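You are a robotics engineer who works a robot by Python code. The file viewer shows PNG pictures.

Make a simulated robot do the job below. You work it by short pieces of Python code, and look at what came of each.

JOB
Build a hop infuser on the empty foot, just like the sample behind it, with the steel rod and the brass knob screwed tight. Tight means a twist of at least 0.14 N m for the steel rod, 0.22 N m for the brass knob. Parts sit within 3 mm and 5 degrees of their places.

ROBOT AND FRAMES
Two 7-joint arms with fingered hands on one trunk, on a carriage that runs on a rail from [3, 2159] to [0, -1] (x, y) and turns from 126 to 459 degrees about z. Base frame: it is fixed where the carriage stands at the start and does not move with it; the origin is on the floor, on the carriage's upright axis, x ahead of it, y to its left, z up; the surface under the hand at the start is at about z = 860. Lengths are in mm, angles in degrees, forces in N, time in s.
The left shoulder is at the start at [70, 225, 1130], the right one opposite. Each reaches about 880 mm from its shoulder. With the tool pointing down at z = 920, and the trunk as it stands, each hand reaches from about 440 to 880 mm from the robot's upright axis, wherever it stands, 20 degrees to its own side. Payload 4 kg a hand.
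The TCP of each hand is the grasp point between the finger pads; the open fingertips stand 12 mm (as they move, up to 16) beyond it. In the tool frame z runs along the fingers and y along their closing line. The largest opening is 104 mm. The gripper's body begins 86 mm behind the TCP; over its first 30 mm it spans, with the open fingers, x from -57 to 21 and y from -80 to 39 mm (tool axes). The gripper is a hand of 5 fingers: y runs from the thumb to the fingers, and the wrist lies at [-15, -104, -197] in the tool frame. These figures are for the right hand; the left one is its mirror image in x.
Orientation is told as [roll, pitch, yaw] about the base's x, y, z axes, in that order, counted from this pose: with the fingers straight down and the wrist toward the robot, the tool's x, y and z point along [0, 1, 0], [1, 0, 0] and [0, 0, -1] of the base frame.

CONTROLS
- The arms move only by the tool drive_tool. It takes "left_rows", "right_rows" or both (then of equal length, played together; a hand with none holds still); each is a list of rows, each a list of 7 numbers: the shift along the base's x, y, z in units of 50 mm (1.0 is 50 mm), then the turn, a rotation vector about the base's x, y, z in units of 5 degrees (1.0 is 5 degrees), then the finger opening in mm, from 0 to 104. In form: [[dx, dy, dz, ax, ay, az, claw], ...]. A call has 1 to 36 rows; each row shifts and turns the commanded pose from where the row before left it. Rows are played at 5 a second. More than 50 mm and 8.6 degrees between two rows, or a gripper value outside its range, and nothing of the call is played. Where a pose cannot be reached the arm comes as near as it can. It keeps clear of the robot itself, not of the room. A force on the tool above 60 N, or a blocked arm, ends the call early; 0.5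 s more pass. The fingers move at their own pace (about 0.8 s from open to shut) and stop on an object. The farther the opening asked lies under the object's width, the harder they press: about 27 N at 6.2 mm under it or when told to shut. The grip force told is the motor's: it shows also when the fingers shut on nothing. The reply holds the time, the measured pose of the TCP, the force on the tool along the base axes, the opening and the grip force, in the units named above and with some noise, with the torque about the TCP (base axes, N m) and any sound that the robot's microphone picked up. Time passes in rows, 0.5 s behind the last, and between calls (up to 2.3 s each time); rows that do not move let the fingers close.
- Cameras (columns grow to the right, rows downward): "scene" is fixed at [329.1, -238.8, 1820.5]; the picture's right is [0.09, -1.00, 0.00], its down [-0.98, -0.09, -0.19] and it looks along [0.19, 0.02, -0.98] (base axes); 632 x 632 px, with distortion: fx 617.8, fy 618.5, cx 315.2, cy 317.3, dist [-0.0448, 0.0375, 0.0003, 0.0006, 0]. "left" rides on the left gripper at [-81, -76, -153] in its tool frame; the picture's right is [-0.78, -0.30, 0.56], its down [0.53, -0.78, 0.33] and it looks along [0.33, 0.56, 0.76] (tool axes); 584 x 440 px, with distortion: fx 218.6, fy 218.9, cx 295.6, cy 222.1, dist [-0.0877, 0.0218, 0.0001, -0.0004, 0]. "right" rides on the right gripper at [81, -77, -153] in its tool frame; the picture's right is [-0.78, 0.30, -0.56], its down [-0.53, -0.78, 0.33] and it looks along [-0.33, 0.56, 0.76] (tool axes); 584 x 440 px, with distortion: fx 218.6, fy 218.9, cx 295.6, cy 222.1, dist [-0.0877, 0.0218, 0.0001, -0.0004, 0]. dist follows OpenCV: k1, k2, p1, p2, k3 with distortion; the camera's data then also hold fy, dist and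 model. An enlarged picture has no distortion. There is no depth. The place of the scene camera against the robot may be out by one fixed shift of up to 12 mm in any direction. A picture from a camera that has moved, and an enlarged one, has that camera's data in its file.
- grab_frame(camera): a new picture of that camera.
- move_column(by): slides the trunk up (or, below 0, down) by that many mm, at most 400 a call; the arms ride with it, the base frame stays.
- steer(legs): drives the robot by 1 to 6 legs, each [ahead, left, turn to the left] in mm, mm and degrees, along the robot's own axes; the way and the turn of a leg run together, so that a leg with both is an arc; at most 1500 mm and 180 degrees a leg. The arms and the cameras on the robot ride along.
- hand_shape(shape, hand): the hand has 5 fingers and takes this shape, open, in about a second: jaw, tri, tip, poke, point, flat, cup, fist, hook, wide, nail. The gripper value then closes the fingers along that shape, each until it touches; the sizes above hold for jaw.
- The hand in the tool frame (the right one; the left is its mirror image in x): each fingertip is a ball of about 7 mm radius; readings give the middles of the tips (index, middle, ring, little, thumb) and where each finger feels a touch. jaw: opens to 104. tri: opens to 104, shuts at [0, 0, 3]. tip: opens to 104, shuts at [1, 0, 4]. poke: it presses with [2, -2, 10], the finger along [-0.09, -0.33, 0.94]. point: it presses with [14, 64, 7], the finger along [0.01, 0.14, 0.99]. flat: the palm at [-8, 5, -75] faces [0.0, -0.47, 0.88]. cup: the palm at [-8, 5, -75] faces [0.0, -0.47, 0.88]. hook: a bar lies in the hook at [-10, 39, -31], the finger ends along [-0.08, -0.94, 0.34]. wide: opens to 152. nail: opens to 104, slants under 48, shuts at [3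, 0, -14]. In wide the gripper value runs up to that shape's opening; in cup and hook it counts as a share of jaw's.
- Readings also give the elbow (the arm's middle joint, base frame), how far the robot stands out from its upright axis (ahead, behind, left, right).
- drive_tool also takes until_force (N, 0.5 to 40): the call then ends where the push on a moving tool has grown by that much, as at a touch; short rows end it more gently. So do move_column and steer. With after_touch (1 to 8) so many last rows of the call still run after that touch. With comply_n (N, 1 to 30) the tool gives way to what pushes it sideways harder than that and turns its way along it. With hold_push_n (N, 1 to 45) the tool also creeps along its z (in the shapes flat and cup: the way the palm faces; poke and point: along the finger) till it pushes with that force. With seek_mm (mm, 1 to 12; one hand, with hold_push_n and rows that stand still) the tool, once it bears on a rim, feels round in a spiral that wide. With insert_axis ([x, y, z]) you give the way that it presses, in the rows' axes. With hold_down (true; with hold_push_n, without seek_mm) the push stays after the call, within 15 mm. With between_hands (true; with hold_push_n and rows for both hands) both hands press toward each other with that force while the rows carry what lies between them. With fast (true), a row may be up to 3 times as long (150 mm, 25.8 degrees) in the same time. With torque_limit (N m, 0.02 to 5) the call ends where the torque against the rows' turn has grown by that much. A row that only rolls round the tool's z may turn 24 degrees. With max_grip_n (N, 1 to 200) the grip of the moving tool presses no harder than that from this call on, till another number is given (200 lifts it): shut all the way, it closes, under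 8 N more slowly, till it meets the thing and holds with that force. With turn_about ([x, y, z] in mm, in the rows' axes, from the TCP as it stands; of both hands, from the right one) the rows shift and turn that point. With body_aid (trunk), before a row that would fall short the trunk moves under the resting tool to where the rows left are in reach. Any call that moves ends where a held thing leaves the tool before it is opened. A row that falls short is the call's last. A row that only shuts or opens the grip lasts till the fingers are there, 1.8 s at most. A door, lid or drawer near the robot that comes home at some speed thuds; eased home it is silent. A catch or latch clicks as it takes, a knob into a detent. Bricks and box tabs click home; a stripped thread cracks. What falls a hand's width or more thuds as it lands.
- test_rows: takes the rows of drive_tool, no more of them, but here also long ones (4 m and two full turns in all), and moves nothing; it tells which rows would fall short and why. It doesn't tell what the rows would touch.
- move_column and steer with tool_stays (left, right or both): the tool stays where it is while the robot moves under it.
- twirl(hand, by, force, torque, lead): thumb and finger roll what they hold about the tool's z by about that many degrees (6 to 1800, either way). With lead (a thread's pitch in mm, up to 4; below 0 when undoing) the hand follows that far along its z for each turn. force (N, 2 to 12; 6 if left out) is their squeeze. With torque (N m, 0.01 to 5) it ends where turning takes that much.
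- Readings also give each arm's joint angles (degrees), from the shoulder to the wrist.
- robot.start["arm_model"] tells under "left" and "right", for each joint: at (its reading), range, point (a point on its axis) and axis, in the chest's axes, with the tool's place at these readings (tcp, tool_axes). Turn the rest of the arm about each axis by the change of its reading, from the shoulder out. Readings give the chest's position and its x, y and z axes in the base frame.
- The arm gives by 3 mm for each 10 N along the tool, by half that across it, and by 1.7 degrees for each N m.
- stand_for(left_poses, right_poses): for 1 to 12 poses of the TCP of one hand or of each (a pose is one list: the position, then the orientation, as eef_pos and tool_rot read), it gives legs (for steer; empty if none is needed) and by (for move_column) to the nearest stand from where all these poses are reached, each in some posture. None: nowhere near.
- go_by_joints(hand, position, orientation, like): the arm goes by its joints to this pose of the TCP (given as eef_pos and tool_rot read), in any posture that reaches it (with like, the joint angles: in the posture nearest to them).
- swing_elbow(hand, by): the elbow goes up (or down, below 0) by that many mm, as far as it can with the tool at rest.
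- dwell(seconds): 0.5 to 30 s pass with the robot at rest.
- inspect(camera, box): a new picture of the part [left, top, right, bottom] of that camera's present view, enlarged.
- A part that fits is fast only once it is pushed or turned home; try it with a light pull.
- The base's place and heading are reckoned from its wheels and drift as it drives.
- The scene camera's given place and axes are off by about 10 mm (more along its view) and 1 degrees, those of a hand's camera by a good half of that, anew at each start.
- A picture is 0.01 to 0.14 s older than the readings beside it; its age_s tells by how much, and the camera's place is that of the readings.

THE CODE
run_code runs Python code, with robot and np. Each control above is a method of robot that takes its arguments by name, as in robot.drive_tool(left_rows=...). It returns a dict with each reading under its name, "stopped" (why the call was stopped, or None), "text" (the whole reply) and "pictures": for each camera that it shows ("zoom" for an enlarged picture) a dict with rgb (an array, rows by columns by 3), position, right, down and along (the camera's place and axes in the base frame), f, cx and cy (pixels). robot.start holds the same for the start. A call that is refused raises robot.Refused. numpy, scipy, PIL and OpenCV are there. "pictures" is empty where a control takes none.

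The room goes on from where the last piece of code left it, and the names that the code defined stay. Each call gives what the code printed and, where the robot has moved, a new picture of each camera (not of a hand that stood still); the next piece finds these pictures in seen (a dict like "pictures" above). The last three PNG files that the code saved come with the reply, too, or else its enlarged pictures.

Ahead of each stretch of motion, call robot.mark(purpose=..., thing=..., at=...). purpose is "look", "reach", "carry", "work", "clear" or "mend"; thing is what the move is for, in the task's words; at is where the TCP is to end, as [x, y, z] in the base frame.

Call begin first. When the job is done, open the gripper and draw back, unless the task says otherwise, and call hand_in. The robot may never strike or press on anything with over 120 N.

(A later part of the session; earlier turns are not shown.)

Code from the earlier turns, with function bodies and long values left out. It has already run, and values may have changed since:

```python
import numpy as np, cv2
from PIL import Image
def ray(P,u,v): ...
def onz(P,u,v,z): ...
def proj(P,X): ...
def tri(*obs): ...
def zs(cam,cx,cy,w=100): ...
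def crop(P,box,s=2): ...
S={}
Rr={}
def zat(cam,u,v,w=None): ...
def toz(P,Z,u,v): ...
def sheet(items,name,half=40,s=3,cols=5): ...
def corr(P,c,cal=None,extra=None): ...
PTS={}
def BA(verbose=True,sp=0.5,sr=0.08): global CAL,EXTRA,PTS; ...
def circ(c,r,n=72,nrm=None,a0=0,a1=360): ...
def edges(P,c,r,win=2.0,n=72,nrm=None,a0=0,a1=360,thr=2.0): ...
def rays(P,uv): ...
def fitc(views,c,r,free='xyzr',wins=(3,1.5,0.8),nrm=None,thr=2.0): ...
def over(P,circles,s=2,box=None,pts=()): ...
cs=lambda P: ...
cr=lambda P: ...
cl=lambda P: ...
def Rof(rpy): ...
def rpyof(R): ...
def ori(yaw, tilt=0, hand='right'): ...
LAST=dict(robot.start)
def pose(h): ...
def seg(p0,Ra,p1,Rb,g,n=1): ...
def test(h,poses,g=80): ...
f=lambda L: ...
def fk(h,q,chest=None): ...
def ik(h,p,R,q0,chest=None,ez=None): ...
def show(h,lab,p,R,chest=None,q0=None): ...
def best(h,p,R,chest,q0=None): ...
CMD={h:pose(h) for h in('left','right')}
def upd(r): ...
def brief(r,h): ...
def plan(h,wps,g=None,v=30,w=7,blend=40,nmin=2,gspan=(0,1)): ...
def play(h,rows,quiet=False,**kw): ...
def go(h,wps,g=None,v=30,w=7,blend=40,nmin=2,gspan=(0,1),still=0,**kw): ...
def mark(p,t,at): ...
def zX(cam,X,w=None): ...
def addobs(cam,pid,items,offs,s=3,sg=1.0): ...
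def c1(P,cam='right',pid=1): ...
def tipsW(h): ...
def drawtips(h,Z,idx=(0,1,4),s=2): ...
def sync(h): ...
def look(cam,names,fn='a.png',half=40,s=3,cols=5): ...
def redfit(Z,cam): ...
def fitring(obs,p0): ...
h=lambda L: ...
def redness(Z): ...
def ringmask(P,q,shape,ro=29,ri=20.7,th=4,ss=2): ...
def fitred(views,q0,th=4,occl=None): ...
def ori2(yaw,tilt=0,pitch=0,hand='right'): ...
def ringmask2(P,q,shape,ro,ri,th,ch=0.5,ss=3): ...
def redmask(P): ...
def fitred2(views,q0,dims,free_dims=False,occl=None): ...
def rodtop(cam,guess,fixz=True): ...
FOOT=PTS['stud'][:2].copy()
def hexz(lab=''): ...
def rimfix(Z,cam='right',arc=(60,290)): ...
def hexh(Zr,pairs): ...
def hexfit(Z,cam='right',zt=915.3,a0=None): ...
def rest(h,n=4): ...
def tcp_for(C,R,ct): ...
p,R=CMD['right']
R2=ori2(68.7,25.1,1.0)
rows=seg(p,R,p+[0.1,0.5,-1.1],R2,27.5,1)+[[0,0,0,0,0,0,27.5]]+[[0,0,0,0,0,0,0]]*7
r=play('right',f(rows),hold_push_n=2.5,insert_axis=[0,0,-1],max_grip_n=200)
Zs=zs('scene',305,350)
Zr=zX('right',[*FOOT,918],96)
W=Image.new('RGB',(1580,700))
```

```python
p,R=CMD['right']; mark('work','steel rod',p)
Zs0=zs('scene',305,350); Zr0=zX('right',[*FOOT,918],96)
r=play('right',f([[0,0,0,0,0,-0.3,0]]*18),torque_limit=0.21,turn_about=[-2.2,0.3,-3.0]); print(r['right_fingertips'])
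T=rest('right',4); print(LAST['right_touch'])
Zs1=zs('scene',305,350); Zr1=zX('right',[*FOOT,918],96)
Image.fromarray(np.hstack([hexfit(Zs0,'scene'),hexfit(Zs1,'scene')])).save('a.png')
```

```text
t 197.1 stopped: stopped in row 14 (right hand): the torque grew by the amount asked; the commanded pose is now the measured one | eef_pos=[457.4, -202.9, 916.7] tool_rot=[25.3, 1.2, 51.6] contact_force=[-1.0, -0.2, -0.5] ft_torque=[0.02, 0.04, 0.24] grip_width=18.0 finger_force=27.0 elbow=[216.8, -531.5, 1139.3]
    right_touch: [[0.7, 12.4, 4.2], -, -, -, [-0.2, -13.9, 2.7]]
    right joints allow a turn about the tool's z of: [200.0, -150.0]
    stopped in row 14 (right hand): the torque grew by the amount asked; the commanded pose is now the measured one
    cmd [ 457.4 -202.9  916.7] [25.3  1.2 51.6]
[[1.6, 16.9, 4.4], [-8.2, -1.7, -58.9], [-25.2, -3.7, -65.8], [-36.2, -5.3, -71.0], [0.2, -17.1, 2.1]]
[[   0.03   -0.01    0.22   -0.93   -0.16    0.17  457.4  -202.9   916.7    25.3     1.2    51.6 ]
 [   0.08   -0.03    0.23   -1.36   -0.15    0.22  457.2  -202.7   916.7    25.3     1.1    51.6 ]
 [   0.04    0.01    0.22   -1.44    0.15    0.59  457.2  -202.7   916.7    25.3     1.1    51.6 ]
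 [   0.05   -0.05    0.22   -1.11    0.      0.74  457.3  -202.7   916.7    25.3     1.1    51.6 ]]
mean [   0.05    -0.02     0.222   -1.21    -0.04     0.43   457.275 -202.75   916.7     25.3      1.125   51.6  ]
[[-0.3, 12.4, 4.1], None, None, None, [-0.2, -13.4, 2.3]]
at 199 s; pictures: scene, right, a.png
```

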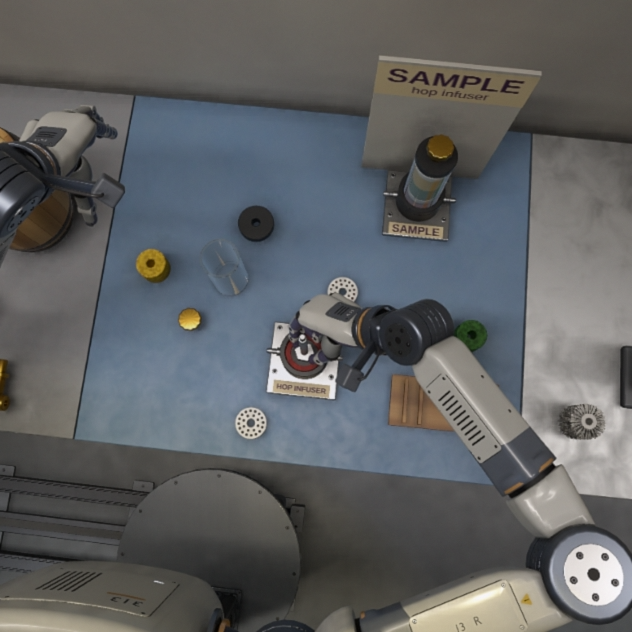

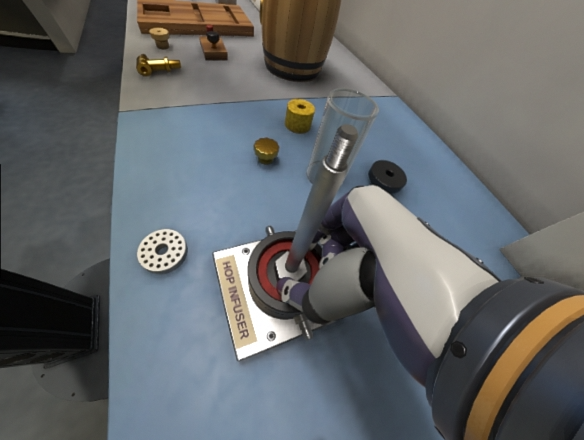

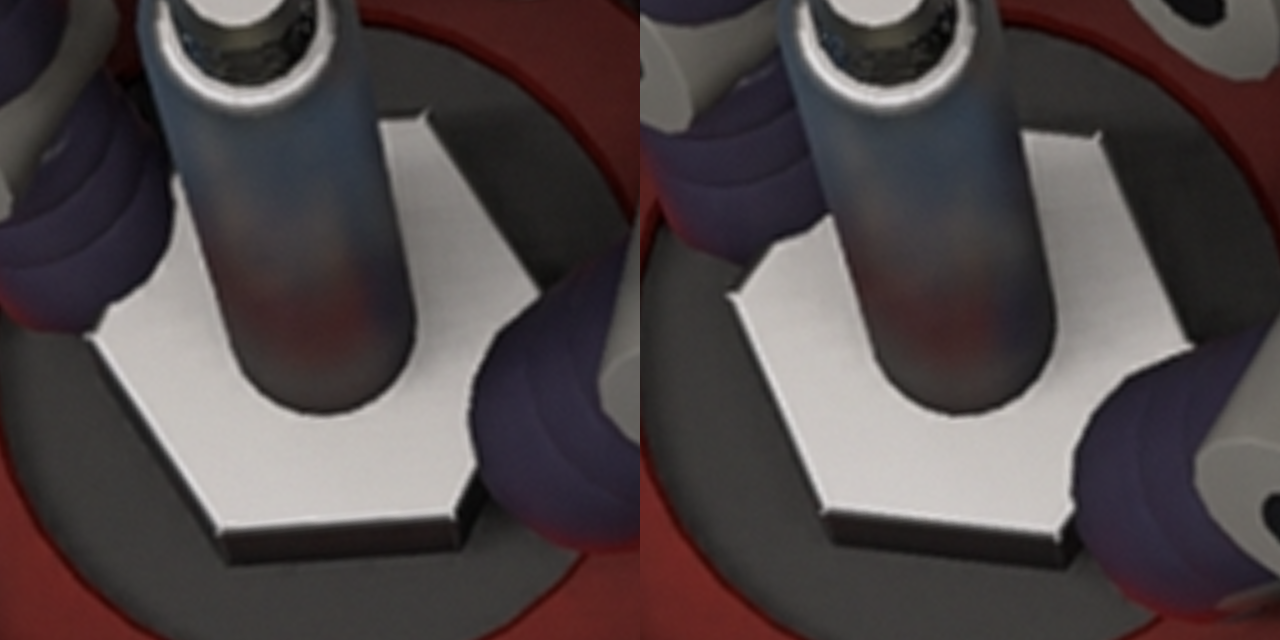

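```python
p,R=CMD['right']; mark('clear','steel rod',p+[0,0,25])
SB=np.array([566.0,-250.8]); RS=ori2(62,22,0.3)
TS=tcp_for([*SB,868.5],RS,[0.4,0,3.5]); print(TS)
r=play('right',f([[0,0,0.5/50,0,0,0,27],[0,0,1.5/50,0,0,0,27],[0,0,6/50,0,0,0,27]]),quiet=True); print(r['stopped'])
mark('reach','sieve disc',TS+[0,0,16])
r=go('right',[(p+[0,0,28],R),(p+[45,-26,34],ori2(56,24,0.7)),(TS+[-6,3,50],RS),(TS+[0,0,16],RS)],g=60,v=22,blend=18,gspan=(0.1,0.6),still=2); print(r['right_fingertips'])
Zb=zX('right',[*SB,870],96); Zs=zs('scene',343,292); Zf=zX('right',[*FOOT,911],130)
print(fitc([cr(Zb)],[*SB,869.6],24.1,'xy',wins=(3,1.5,.6)),fitc([cr(Zb)],[*SB,869.6],6.8,'xy',wins=(2,1,.6)),fitc([cs(Zs)],[*SB,869.6],24.1,'xy',wins=(3,1.5,.6)),rimfix(Zf)[1])
W=Image.new('RGB',(1168,886)); W.paste(Image.fromarray(Zb['rgb']),(0,0)); W.paste(Image.fromarray(Zf['rgb']),(584,0)); W.paste(over(cs(Zs),[],s=1,box=(24,94,608,537),pts=tipsW('right')[[0,4]]),(0,443)); W.save('a.png')
```

```text
[ 567.49272354 -251.57533975  871.59525842]
None
t 203.2 stopped: None | eef_pos=[567.4, -250.4, 886.3] tool_rot=[22.1, 0.3, 61.6] contact_force=[-0.3, 0.2, 0.1] ft_torque=[0.0, -0.02, 0.02] grip_width=58.5 finger_force=0.2 elbow=[296.4, -477.6, 1117.0]
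    right_mean force: [0.39, -0.05, -0.11]
    right joints allow a turn about the tool's z of: [200.0, -60.0]
    cmd [ 567.5 -251.6  887.6] [22.   0.3 62. ]
[[0.7, 36.2, 4.1], [-10.0, -4.0, -48.8], [-25.6, -6.6, -55.6], [-35.6, -8.4, -61.3], [0.7, -38.6, 3.3]]
(array([ 565.8 , -252.65,  869.6 ,   24.1 ]), 0.16, 72) (array([ 565.81, -252.64,  869.6 ,    6.8 ]), 0.04, 72) (array([ 565.85, -251.84,  869.6 ,   24.1 ]), 0.05, 69) (array([ 456.99, -202.69,  911.1 ,   30.54]), 0.08, 67)
at 203 s; pictures: scene, right, a.png
```

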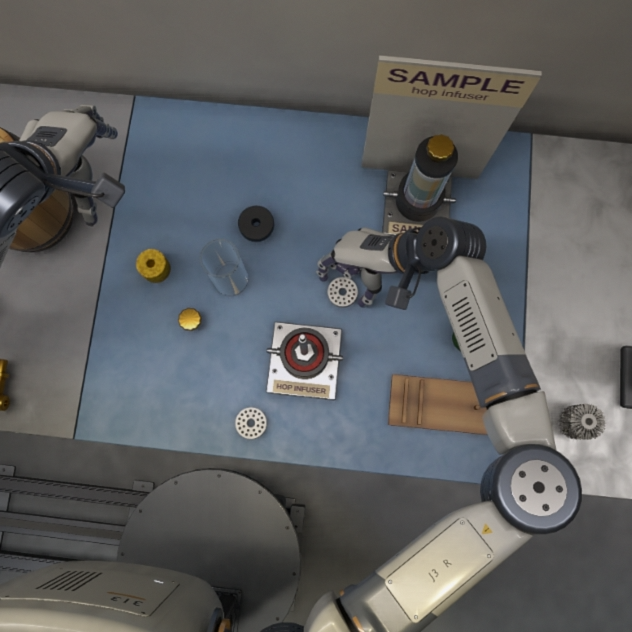

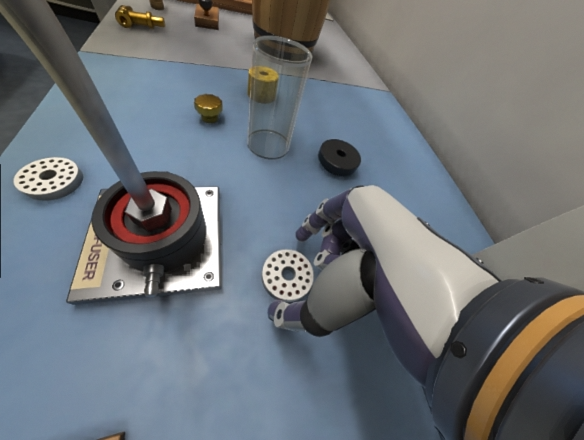

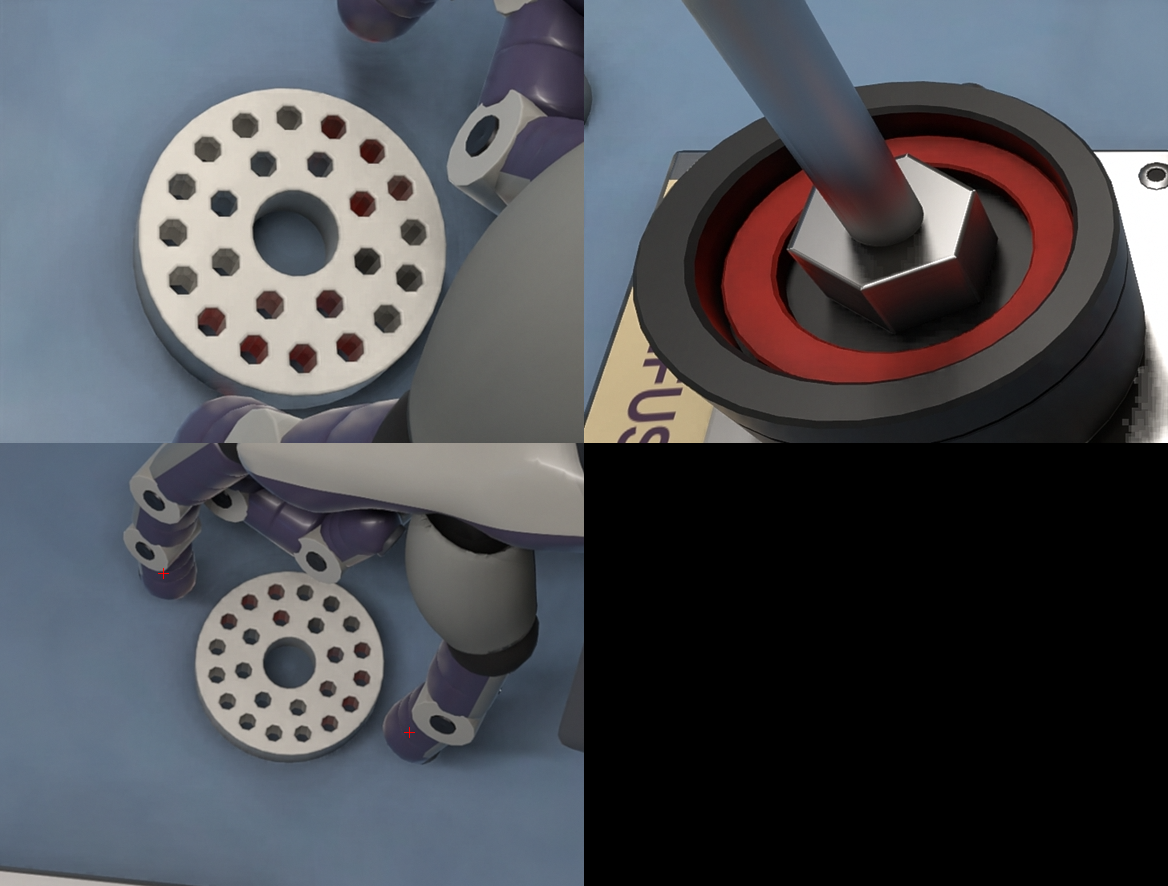

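```python
p,R=CMD['right']; tg=p+[0.3,-1.9,-11]; mark('reach','sieve disc',tg+[0,0,-4])
r=go('right',[(tg,R)],g=54,v=6)
r=play('right',f([[0,0,-1.5/50,0,0,0,54]]*6),until_force=2.5); print(r['right_fingertips']); print((tipsW('right')[[0,4]]-[565.8,-252.2,0]).round(1))
Zb=zX('right',[*SB,870],96); Zs=zs('scene',343,292)
q=fitc([cr(Zb)],[565.8,-252.2,869.6],6.8,'xy',wins=(2,1,.6)); pm,Rm=pose('right'); print(q,Rm.T@(q[0][:3]-pm))
W=Image.new('RGB',(1168,443)); W.paste(Image.fromarray(Zb['rgb']),(0,0)); W.paste(over(cs(Zs),[],s=1,box=(24,94,608,537),pts=tipsW('right')[[0,4]]),(584,0)); W.save('a.png')
```

```text
t 204.4 stopped: None | eef_pos=[569.1, -252.7, 876.3] tool_rot=[22.0, 0.3, 61.7] contact_force=[0.0, 0.2, 0.3] ft_torque=[0.03, -0.03, 0.01] grip_width=53.0 finger_force=0.1 elbow=[296.8, -480.2, 1114.0]
    right joints allow a turn about the tool's z of: [200.0, -60.0]
    cmd [ 567.8 -253.5  876.6] [22.   0.3 62. ]
t 205.8 stopped: stopped in row 5 (right hand): the force on the tool changed by as much as was asked; the commanded pose now lies on the row's line, as far along as the tool got | eef_pos=[567.3, -253.5, 873.7] tool_rot=[22.1, 0.3, 61.6] contact_force=[-0.4, -0.3, 0.5] ft_torque=[0.05, -0.04, 0.02] grip_width=52.7 finger_force=0.0 elbow=[294.0, -477.7, 1115.5]
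    right joints allow a turn about the tool's z of: [200.0, -60.0]
    stopped in row 5 (right hand): the force on the tool changed by as much as was asked; the commanded pose now lies on the row's line, as far along as the tool got
    cmd [ 567.3 -253.5  873.7] [22.1  0.3 61.6]
[[-0.1, 34.4, 3.9], [-9.2, -3.7, -47.3], [-25.6, -6.6, -55.6], [-37.1, -8.5, -61.5], [0.3, -34.9, 3.2]]
[[ 16.6  29.6 869.9]
 [-16.4 -31.3 871. ]]
(array([ 564.68, -251.84,  869.6 ,    6.8 ]), 0.02, 72) [1.32480259 0.23554572 4.96179568]
at 206 s; pictures: scene, right, a.png
```

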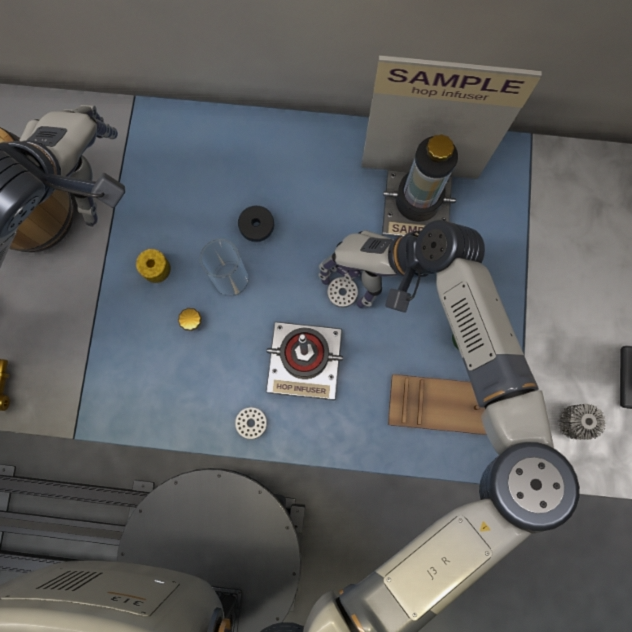

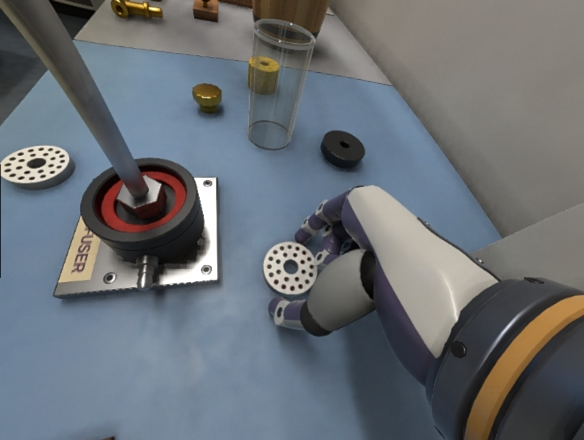

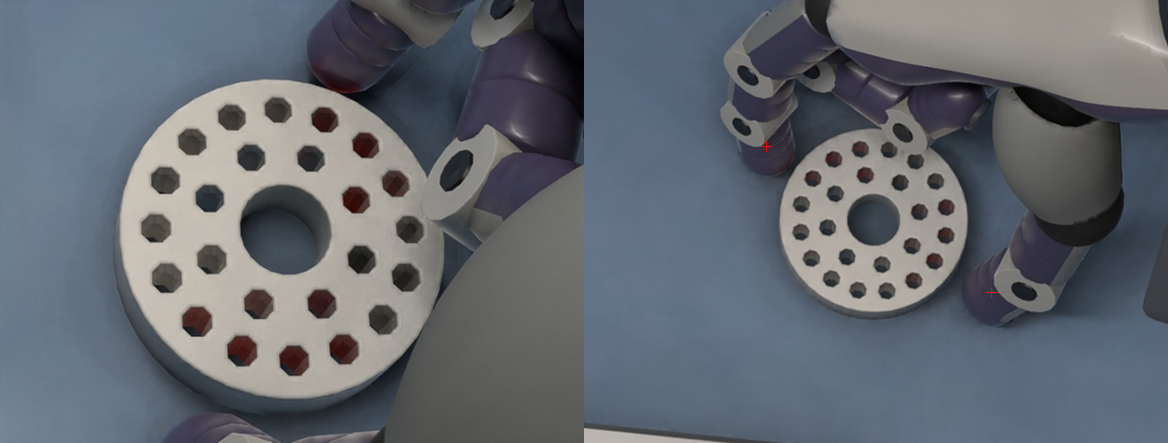

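```python
p,R=CMD['right']; R2=ori2(61.6,22.1,1.2); mark('reach','sieve disc',p+[0,0,-1.5])
rows=seg(p,R,p+[-0.6,0.6,-1.3],R2,54,1)+[[0,0,0,0,0,0,54]]*2+[[0,0,0,0,0,0,36]]*3
r=play('right',f(rows),hold_push_n=5,insert_axis=[0,0,-1],max_grip_n=7); print(r['right_fingertips']); print((tipsW('right')[[0,4]]-[565.8,-252.2,0]).round(1))
pm,Rm=pose('right'); print([ (pm+Rm@np.array(t)).round(1) for t in r['right_touch'] if t is not None])
Zb=zX('right',[*SB,870],96); Zs=zs('scene',343,292)
q=fitc([cr(Zb)],[565.8,-252.2,869.6],6.8,'xy',wins=(2,1,.6)); print(q,Rm.T@(q[0][:3]-pm))
W=Image.new('RGB',(1168,443)); W.paste(Image.fromarray(Zb['rgb']),(0,0)); W.paste(over(cs(Zs),[],s=1,box=(24,94,608,537),pts=tipsW('right')[[0,4]]),(584,0)); W.save('a.png')
```

```text
t 207.9 stopped: None | eef_pos=[567.9, -251.1, 872.3] tool_rot=[21.9, 0.9, 61.7] contact_force=[0.5, 0.6, 4.9] ft_torque=[0.11, -0.08, 0.04] grip_width=41.9 finger_force=6.9 elbow=[295.5, -477.5, 1117.1]
    right_mean force: [0.34, 0.92, 5.03]
    right_touch: [[-2.4, 27.9, 7.3], -, -, -, [-1.5, -21.1, 3.8]]
    right joints allow a turn about the tool's z of: [200.0, -60.0]
    cmd [ 567.9 -251.1  872.3] [21.9  0.9 61.7]
[[-0.1, 29.3, 4.8], [-8.8, -4.1, -51.3], [-25.2, -6.7, -60.5], [-36.7, -6.9, -65.8], [0.1, -27.7, 3.0]]
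[[ 14.5  27.6 867.3]
 [-12.1 -22.7 870. ]]
[array([ 580.6, -226.4,  864.2]), array([ 557.8, -269.7,  868.5])]
(array([ 565.13, -250.47,  869.6 ,    6.8 ]), 0.03, 72) [ 1.52865584 -0.71602027  3.53699396]
at 208 s; pictures: scene, right, a.png
```

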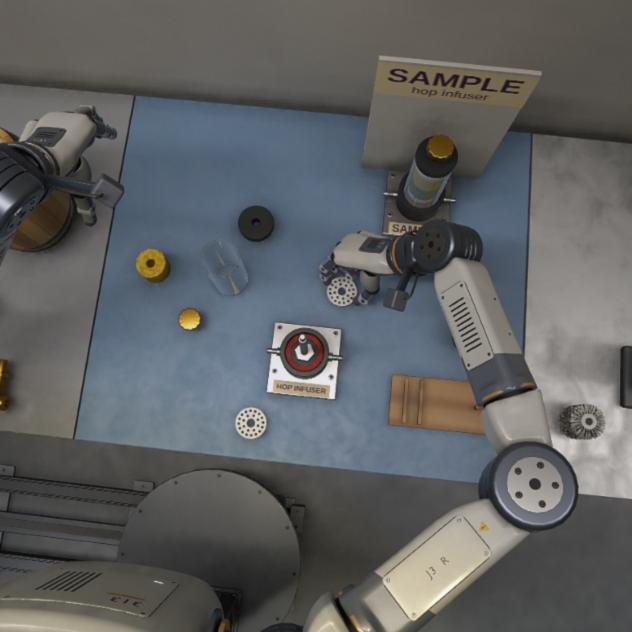

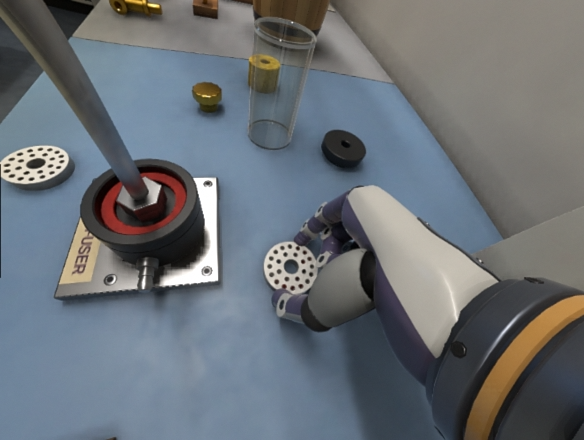

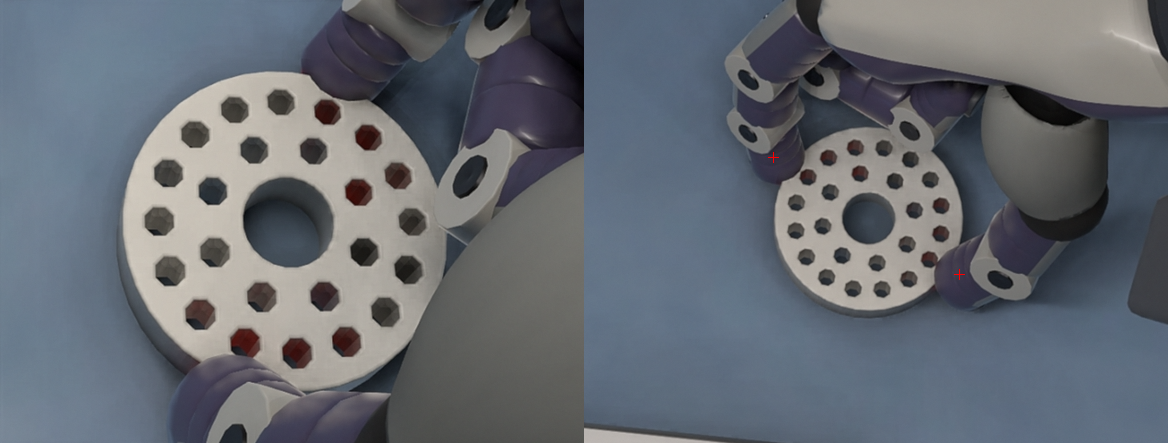

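```python
p,R=CMD['right']; ctS=np.array([1.1,-0.7,3.3]); tg=tcp_for([*FOOT,1067.5],R,ctS); mark('carry','sieve disc',tg)
r=go('right',[(p+[0,0,20],R)],v=7,still=2); print(r['right_fingertips'])
Zb=zX('right',pose('right')[0],96); pm,Rm=pose('right')
q=fitc([cr(Zb)],pm+Rm@ctS,24.1,'xyzab',wins=(2,1,.6)); print(q,Rm.T@(q[0][:3]-pm))
Image.fromarray(Zb['rgb']).save('a.png')
```

```text
t 209.5 stopped: None | eef_pos=[567.1, -254.5, 889.3] tool_rot=[21.9, 0.9, 61.7] contact_force=[-0.1, -0.6, -0.7] ft_torque=[-0.01, 0.03, -0.01] grip_width=41.4 finger_force=7.2 elbow=[297.8, -481.0, 1120.7]
    right_mean force: [0.13, 0.26, -0.43]
    right_touch: [[-0.9, 24.0, 3.8], -, -, -, [-1.4, -23.9, 4.7]]
    right joints allow a turn about the tool's z of: [190.0, -60.0]
    cmd [ 567.9 -251.1  892.3] [21.9  0.9 61.7]
[[-0.1, 29.3, 4.8], [-9.1, -1.8, -59.6], [-25.1, -3.9, -66.8], [-36.5, -5.8, -69.8], [0.1, -27.7, 3.0]]
(array([ 564.43, -253.35,  883.98,   24.1 ,   -0.02,   -0.01]), 0.05, 62) [ 0.70155028 -0.16967239  6.01937193]
at 210 s; pictures: scene, right, a.png
```

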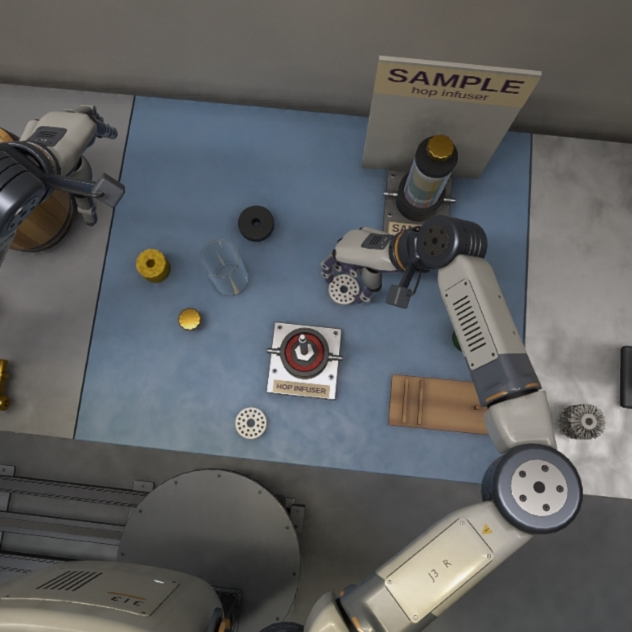

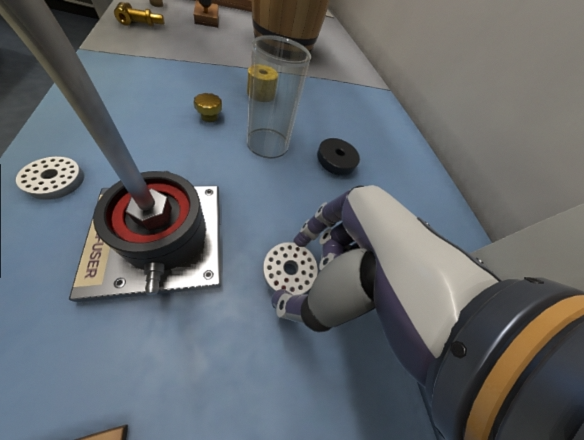

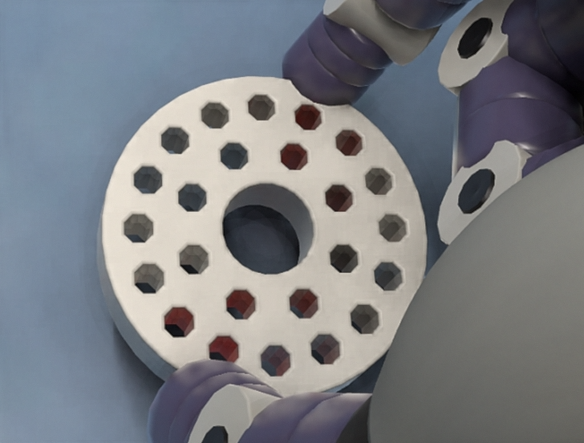

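```python
CMD['right']=(np.array([567.3,-253.9,889.8]),R); p,R=CMD['right']
r=go('right',[(p+[-25,11,120],R),(p+[-48,22,190],R),(tg+[6,-3,11],R),(tg,R)],v=24,blend=20,still=3); print(r['right_fingertips'],r['right_joint angles'])
Zb=zX('right',pose('right')[0],96); Zs=zX('scene',[*FOOT,1066]); pm,Rm=pose('right')
q=fitc([cr(Zb),cs(Zs)],pm+Rm@ctS,6.8,'xyz',wins=(2.5,1,.6)); print(q,Rm.T@(q[0][:3]-pm))
W=Image.new('RGB',(1600,800)); W.paste(over(cr(Zb),[(*FOOT,1051.7,3)],s=2.5,box=(132,62,452,382)),(0,0)); W.paste(over(cs(Zs),[(*FOOT,1051.7,3)],s=2.5,box=(156,156,476,476)),(800,0)); W.save('a.png')
```

```text
t 213.0 stopped: None | eef_pos=[459.8, -202.2, 1069.1] tool_rot=[22.2, 1.2, 61.6] contact_force=[0.2, -0.3, -0.2] ft_torque=[-0.01, 0.04, -0.01] grip_width=41.4 finger_force=6.9 elbow=[231.7, -519.2, 1183.7]
    right_mean force: [-0.52, 0.54, -0.13]
    right_touch: [[-0.4, 24.4, 4.6], -, -, -, [-2.3, -23.5, 5.2]]
    right joints allow a turn about the tool's z of: [190.0, -90.0]
    cmd [ 458.5 -202.3 1070.1] [21.9  0.9 61.7]
[[0.3, 28.2, 3.7], [-9.1, -1.8, -59.6], [-25.1, -3.9, -66.8], [-36.5, -5.8, -69.8], [0.1, -27.7, 3.0]] [109.1, 62.7, -94.3, 101.9, 132.5, -73.3, -15.8]
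(array([ 455.49, -201.7 , 1071.12,    6.8 ]), 0.04, 100) [ 4.48075313 -1.65206662 -0.31627095]
at 213 s; pictures: scene, right, a.png
```

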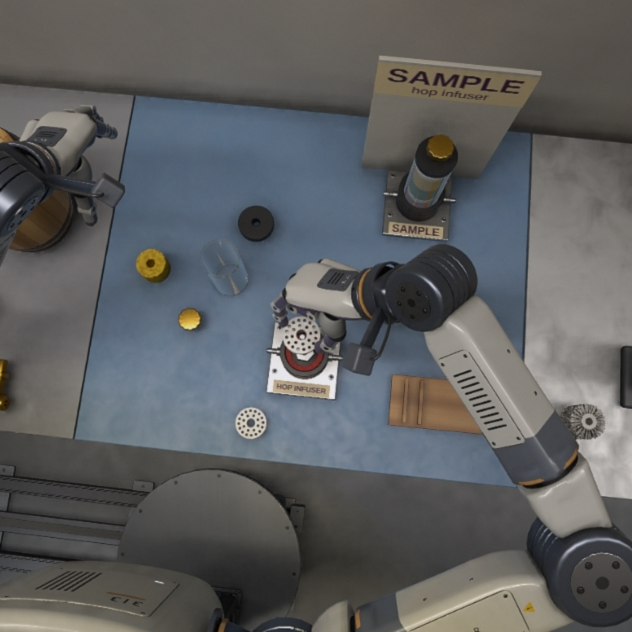

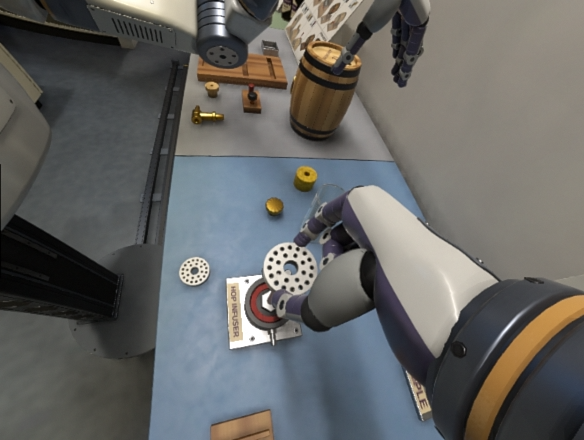

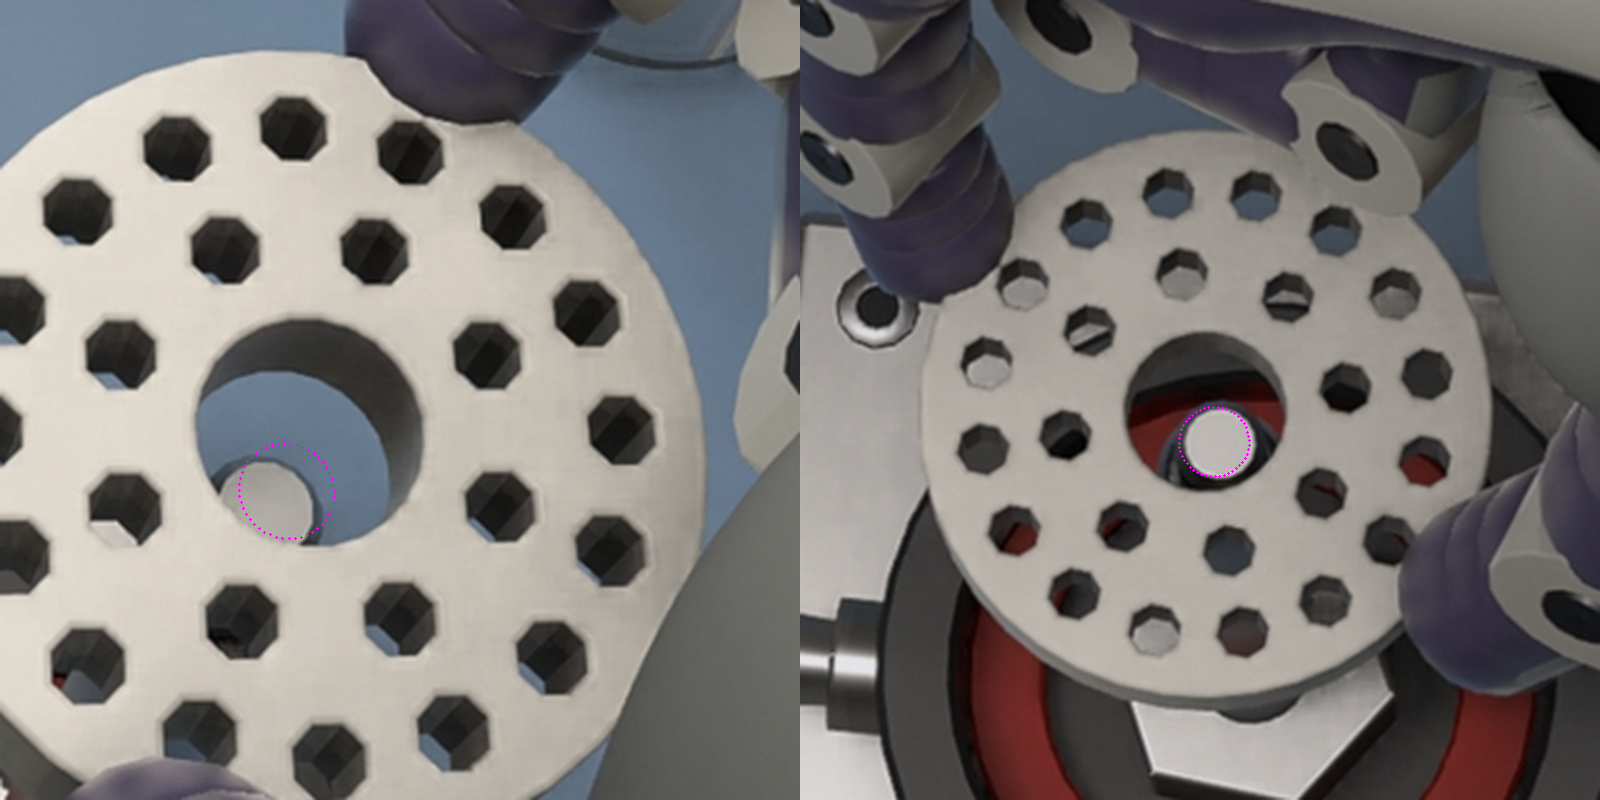

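```python
RT=fitc([cs(Zs)],[*FOOT,1051.7],3,'xy',wins=(1.2,.6)); print('rod',RT)
for z in (1064,1066,1068):
    print(z,fitc([cs(Zs)],[*FOOT,z],6.8,'xyr',wins=(2,1,.6)),fitc([cs(Zs)],[*FOOT,z],24.1,'xyr',wins=(2,1,.6)))
rh=fitc([cr(Zb)],[455,-202.8,1051.7],3,'xy',wins=(1.5,.6)); print('rod hand',rh)
Pb=corr(Zb,'right',extra=np.r_[RT[0][:2]-rh[0][:2],0,0,0,0])
print(fitc([Pb,cs(Zs)],[*FOOT,1066],6.8,'xyz',wins=(2,1,.6)),fitc([Pb,cs(Zs)],[*FOOT,1066],24.1,'xyzrab',wins=(2,1,.6)))
```

```text
rod (array([ 456.02, -202.4 , 1051.7 ,    3.  ]), 0.02, 72)
1064 (array([ 456.64, -201.38, 1064.  ,    6.84]), 0.03, 72) (array([ 456.58, -201.38, 1064.  ,   24.12]), 0.09, 64)
1066 (array([ 456.31, -201.47, 1066.  ,    6.82]), 0.03, 72) (array([ 456.24, -201.47, 1066.  ,   24.06]), 0.1, 64)
1068 (array([ 455.99, -201.56, 1068.  ,    6.8 ]), 0.03, 72) (array([ 455.92, -201.56, 1068.  ,   24.  ]), 0.1, 64)
rod hand (array([ 454.55, -202.89, 1051.7 ,    3.  ]), 0.03, 52)
(array([ 456.71, -201.37, 1063.5 ,    6.8 ]), 0.06, 144) (array([ 456.61, -201.39, 1063.65,   24.08,   -0.02,   -0.02]), 0.07, 128)
at 213 s; pictures: none, as the robot has not moved
```

```python
RODXY=np.array([456.05,-202.2])
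p,R=CMD['right']; mark('carry','sieve disc',p+[-0.7,-1.0,-139])
rows=[[-0.7/50,-1.0/50,-1/50,0,0,0,36]]+[[0,0,-4/50,0,0,0,36]]*7+[[0,0,-5/50,0,0,0,36]]*20+[[0,0,-2/50,0,0,0,36]]*7
r=play('right',f(rows),until_force=3.5); print(r['right_fingertips'])
Zb=zX('right',pose('right')[0],96); Zs=zX('scene',[*FOOT,940]); pm,Rm=pose('right')
W=Image.new('RGB',(1216,632)); W.paste(Image.fromarray(Zb['rgb']),(0,0)); W.paste(Image.fromarray(Zs['rgb']),(584,0)); W.save('a.png')
```

```text
t 217.6 stopped: stopped in row 20 (right hand): the force on the tool changed by as much as was asked; the commanded pose now lies on the row's line, as far along as the tool got | eef_pos=[456.7, -200.3, 987.7] tool_rot=[22.2, 1.2, 61.6] contact_force=[0.1, 1.9, -0.9] ft_torque=[0.03, 0.02, 0.05] grip_width=36.3 finger_force=6.7 elbow=[229.2, -523.3, 1160.6]
    right_touch: [[-0.5, 20.9, 4.2], -, -, -, [-6.3, -24.2, 10.1]]
    right joints allow a turn about the tool's z of: [200.0, -140.0]
    stopped in row 20 (right hand): the force on the tool changed by as much as was asked; the commanded pose now lies on the row's line, as far along as the tool got
    cmd [ 456.7 -200.3  987.7] [22.2  1.2 61.6]
[[0.4, 26.0, 4.3], [-9.1, -1.8, -59.6], [-25.1, -3.9, -66.8], [-36.5, -5.8, -69.8], [-0.1, -23.2, 3.2]]
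at 218 s; pictures: scene, right, a.png
```

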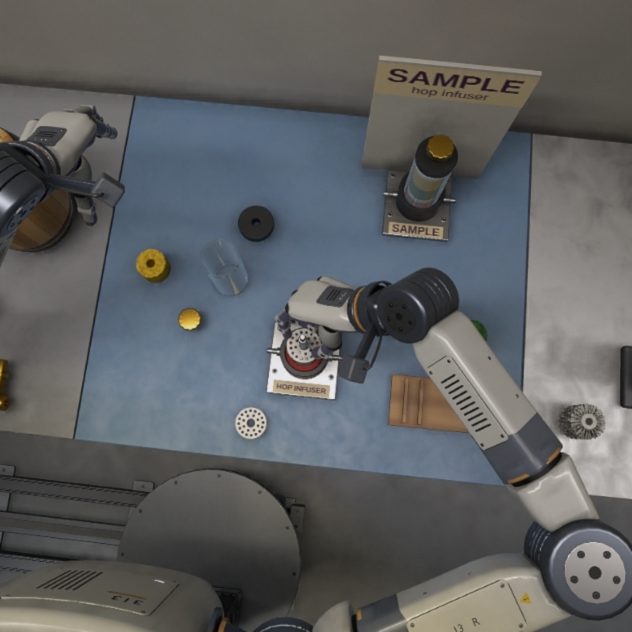

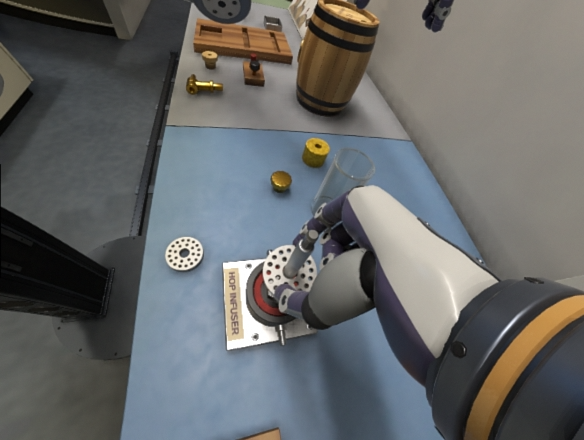

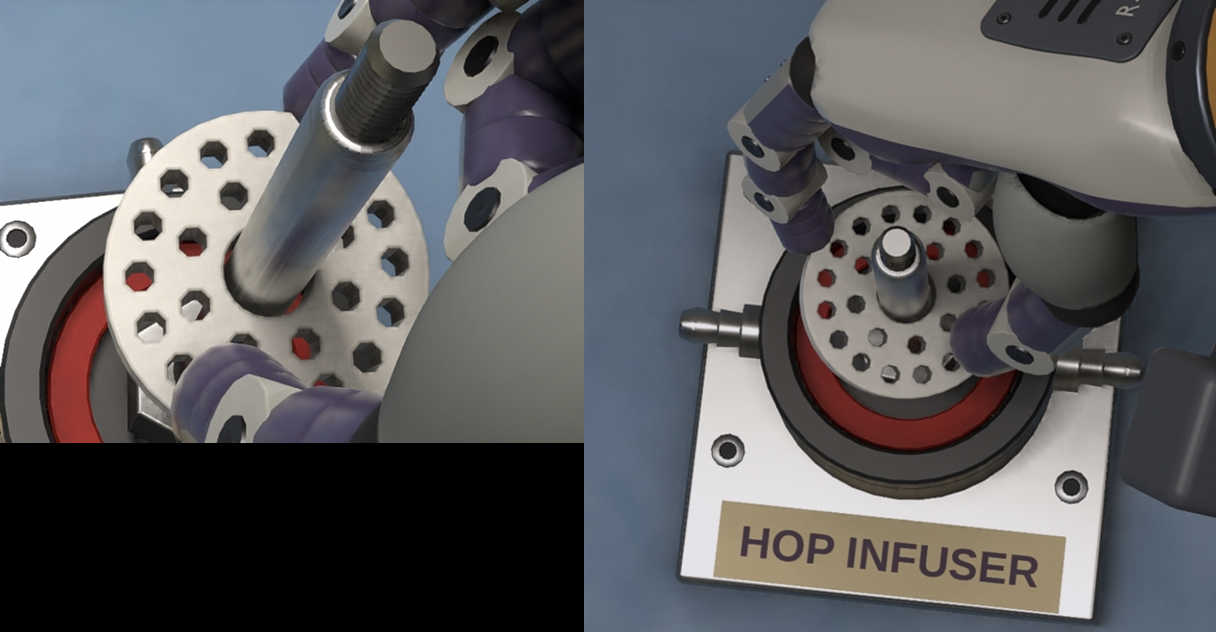

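```python
P=cr(Zb); rh=fitc([P],[*RODXY,1051.7],3,'xy',wins=(2.5,1.2,.6)); print('rod hand',rh, 'TCP',pm)
Pb=corr(Zb,'right',extra=np.r_[RODXY-rh[0][:2],0,0,0,0])
q=fitc([Pb,cs(Zs)],[*RODXY,982],24.1,'xyzab',wins=(3,2,1,.6),nrm=(-.05,-.1,1)); print(q)
print('true TCP',pm[:2]+RODXY-rh[0][:2],' at top: ',np.array([459.8,-202.2])+RODXY-[454.55,-202.89]+[-.7,-1.0])
n=np.array([q[0][4],q[0][5],1]); over(Pb,[(*q[0][:4],n),(*q[0][:3],6.8,n),(*RODXY,1051.7,3)],s=2).save('a.png')
```

```text
rod hand (array([ 453.65, -203.29, 1051.7 ,    3.  ]), 0.05, 69) TCP [ 456.7 -200.3  987.7]
(array([ 455.51, -202.15,  979.36,   24.1 ,   -0.19,   -0.08]), 0.17, 107)
true TCP [ 459.1  -199.21]  at top:  [ 460.6  -202.51]
at 218 s; pictures: a.png
```

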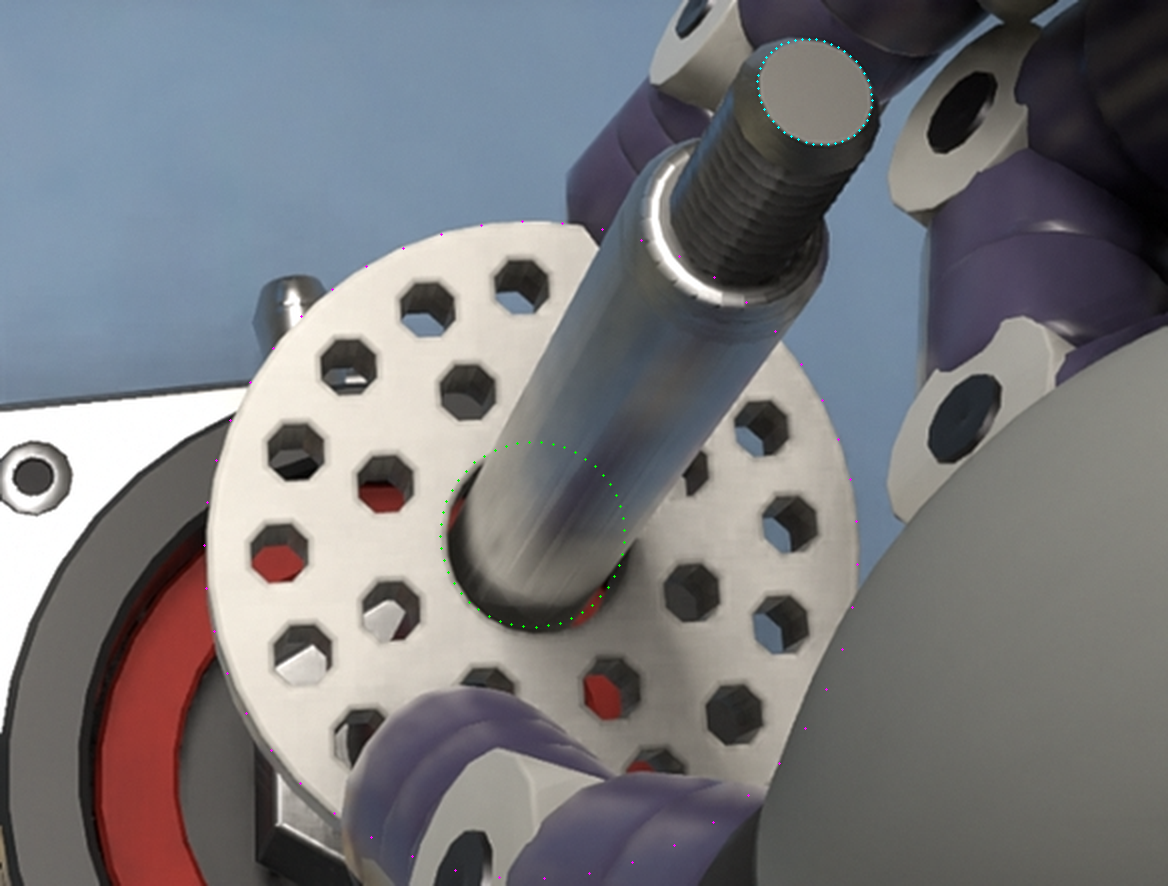

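```python
p,R=CMD['right']; mark('mend','sieve disc',p+[1,-1.5,-55])
rows=[[0.8/50,-1.2/50,0,0,0,0,36],[0,0,-2/50,0,0,0,36]]+[[0,0,-4/50,0,0,0,36]]*12+[[0,0,-2/50,0,0,0,36]]*2
r=play('right',f(rows),until_force=4,max_grip_n=2.5); print(r['right_fingertips'])
Zb=zX('right',pose('right')[0],110); Zs=zX('scene',[*FOOT,940]); pm,Rm=pose('right')
W=Image.new('RGB',(1216,632)); W.paste(Image.fromarray(Zb['rgb']),(0,0)); W.paste(Image.fromarray(Zs['rgb']),(584,0)); W.save('a.png')
```

```text
t 221.3 stopped: None | eef_pos=[458.4, -204.2, 934.4] tool_rot=[22.1, 1.1, 61.6] contact_force=[1.3, 2.6, 1.5] ft_torque=[0.05, -0.01, -0.01] grip_width=36.9 finger_force=2.7 elbow=[230.9, -525.2, 1137.2]
    right_touch: [[-0.5, 23.0, 4.7], -, -, -, [-2.3, -22.5, 8.8]]
    right joints allow a turn about the tool's z of: [200.0, -150.0]
    cmd [ 457.5 -201.5  933.7] [22.2  1.2 61.6]
[[0.3, 27.5, 4.7], [-8.9, -4.6, -51.0], [-25.3, -6.7, -58.8], [-35.8, -6.6, -65.9], [1.0, -22.6, 2.3]]
at 221 s; pictures: scene, right, a.png
```

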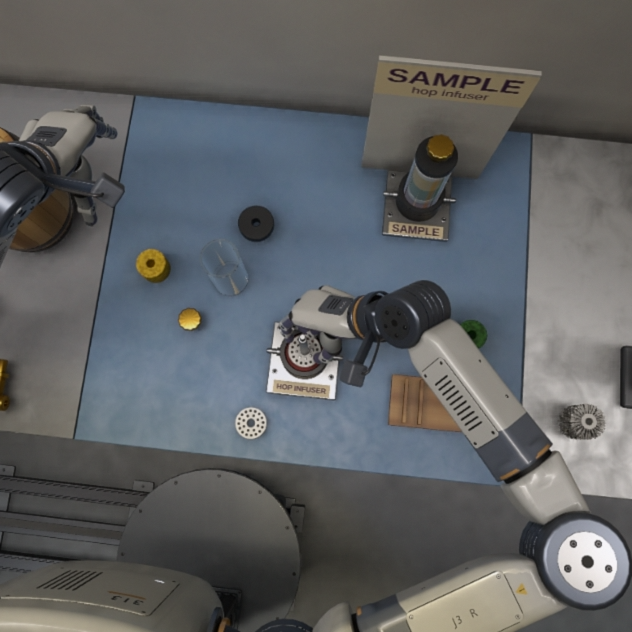

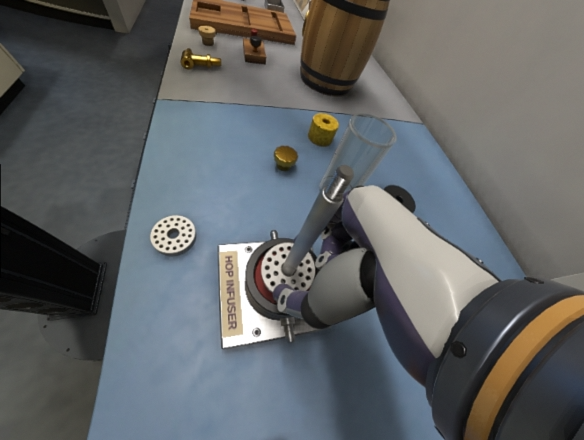

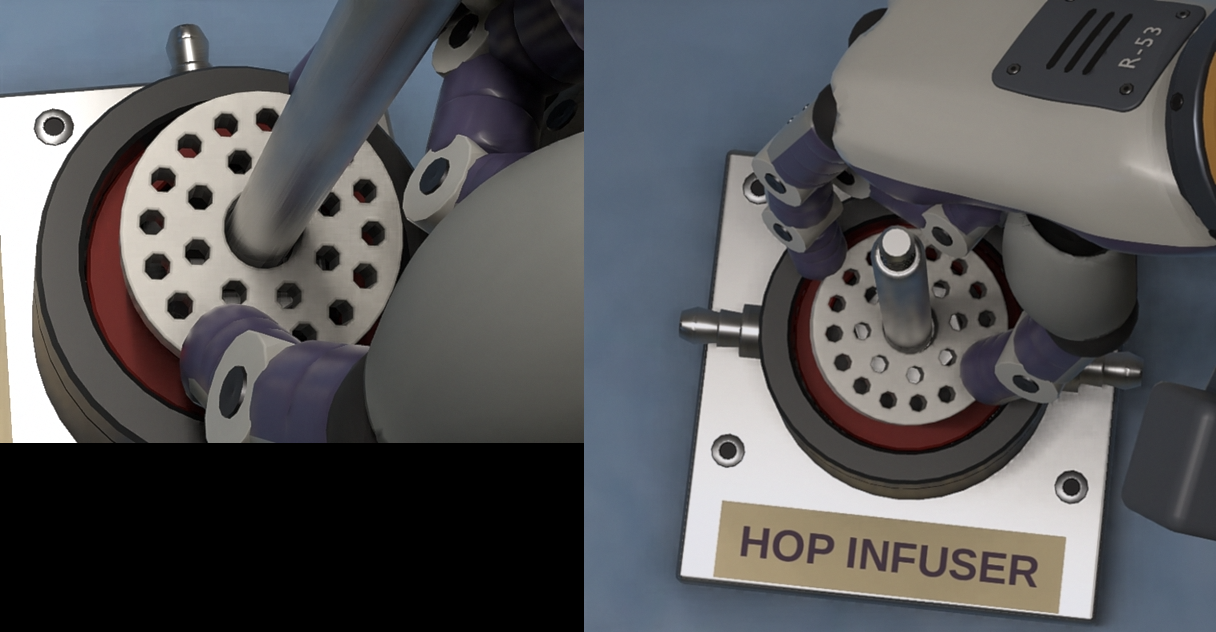

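```python
sync('right'); p,R=CMD['right']; mark('clear','sieve disc',p+[0,0,3])
r=play('right',f([[0,0,0,0,0,0,46],[0,0,1/50,0,0,0,58],[0,0,2/50,0,0,0,60]]))
Zb=zX('right',[*FOOT,925],110); Zs=zX('scene',[*FOOT,930]); pm,Rm=pose('right')
Pb,q=rimfix(Zb,arc=(70,200)); print(q)
q=fitc([Pb,cs(Zs)],[*RODXY,925],24.1,'xyzab',wins=(3,2,1,.6)); print(q)
W=Image.new('RGB',(1216,632)); W.paste(Image.fromarray(Zb['rgb']),(0,0)); W.paste(Image.fromarray(Zs['rgb']),(584,0)); W.save('a.png')
print('green',fitc([cs(S['green']),c1(Rr['green'],pid=0)],PTS['green'],23.6))
```

```text
t 222.8 stopped: None | eef_pos=[459.1, -203.0, 937.5] tool_rot=[22.2, 1.2, 61.6] contact_force=[0.5, -0.1, -0.3] ft_torque=[0.0, 0.03, -0.01] grip_width=58.1 finger_force=0.0 elbow=[234.3, -526.1, 1139.4]
    right joints allow a turn about the tool's z of: [200.0, -150.0]
    cmd [ 458.4 -204.2  937.4] [22.1  1.1 61.6]
(array([ 456.  , -203.34,  911.1 ,   30.54]), 0.03, 69)
(array([ 456.16, -201.88,  925.68,   24.1 ,   -0.01,    0.01]), 0.06, 131)
green (array([ 511.28, -458.62,  895.61,   23.69]), 0.06, 139)
at 223 s; pictures: scene, right, a.png
```

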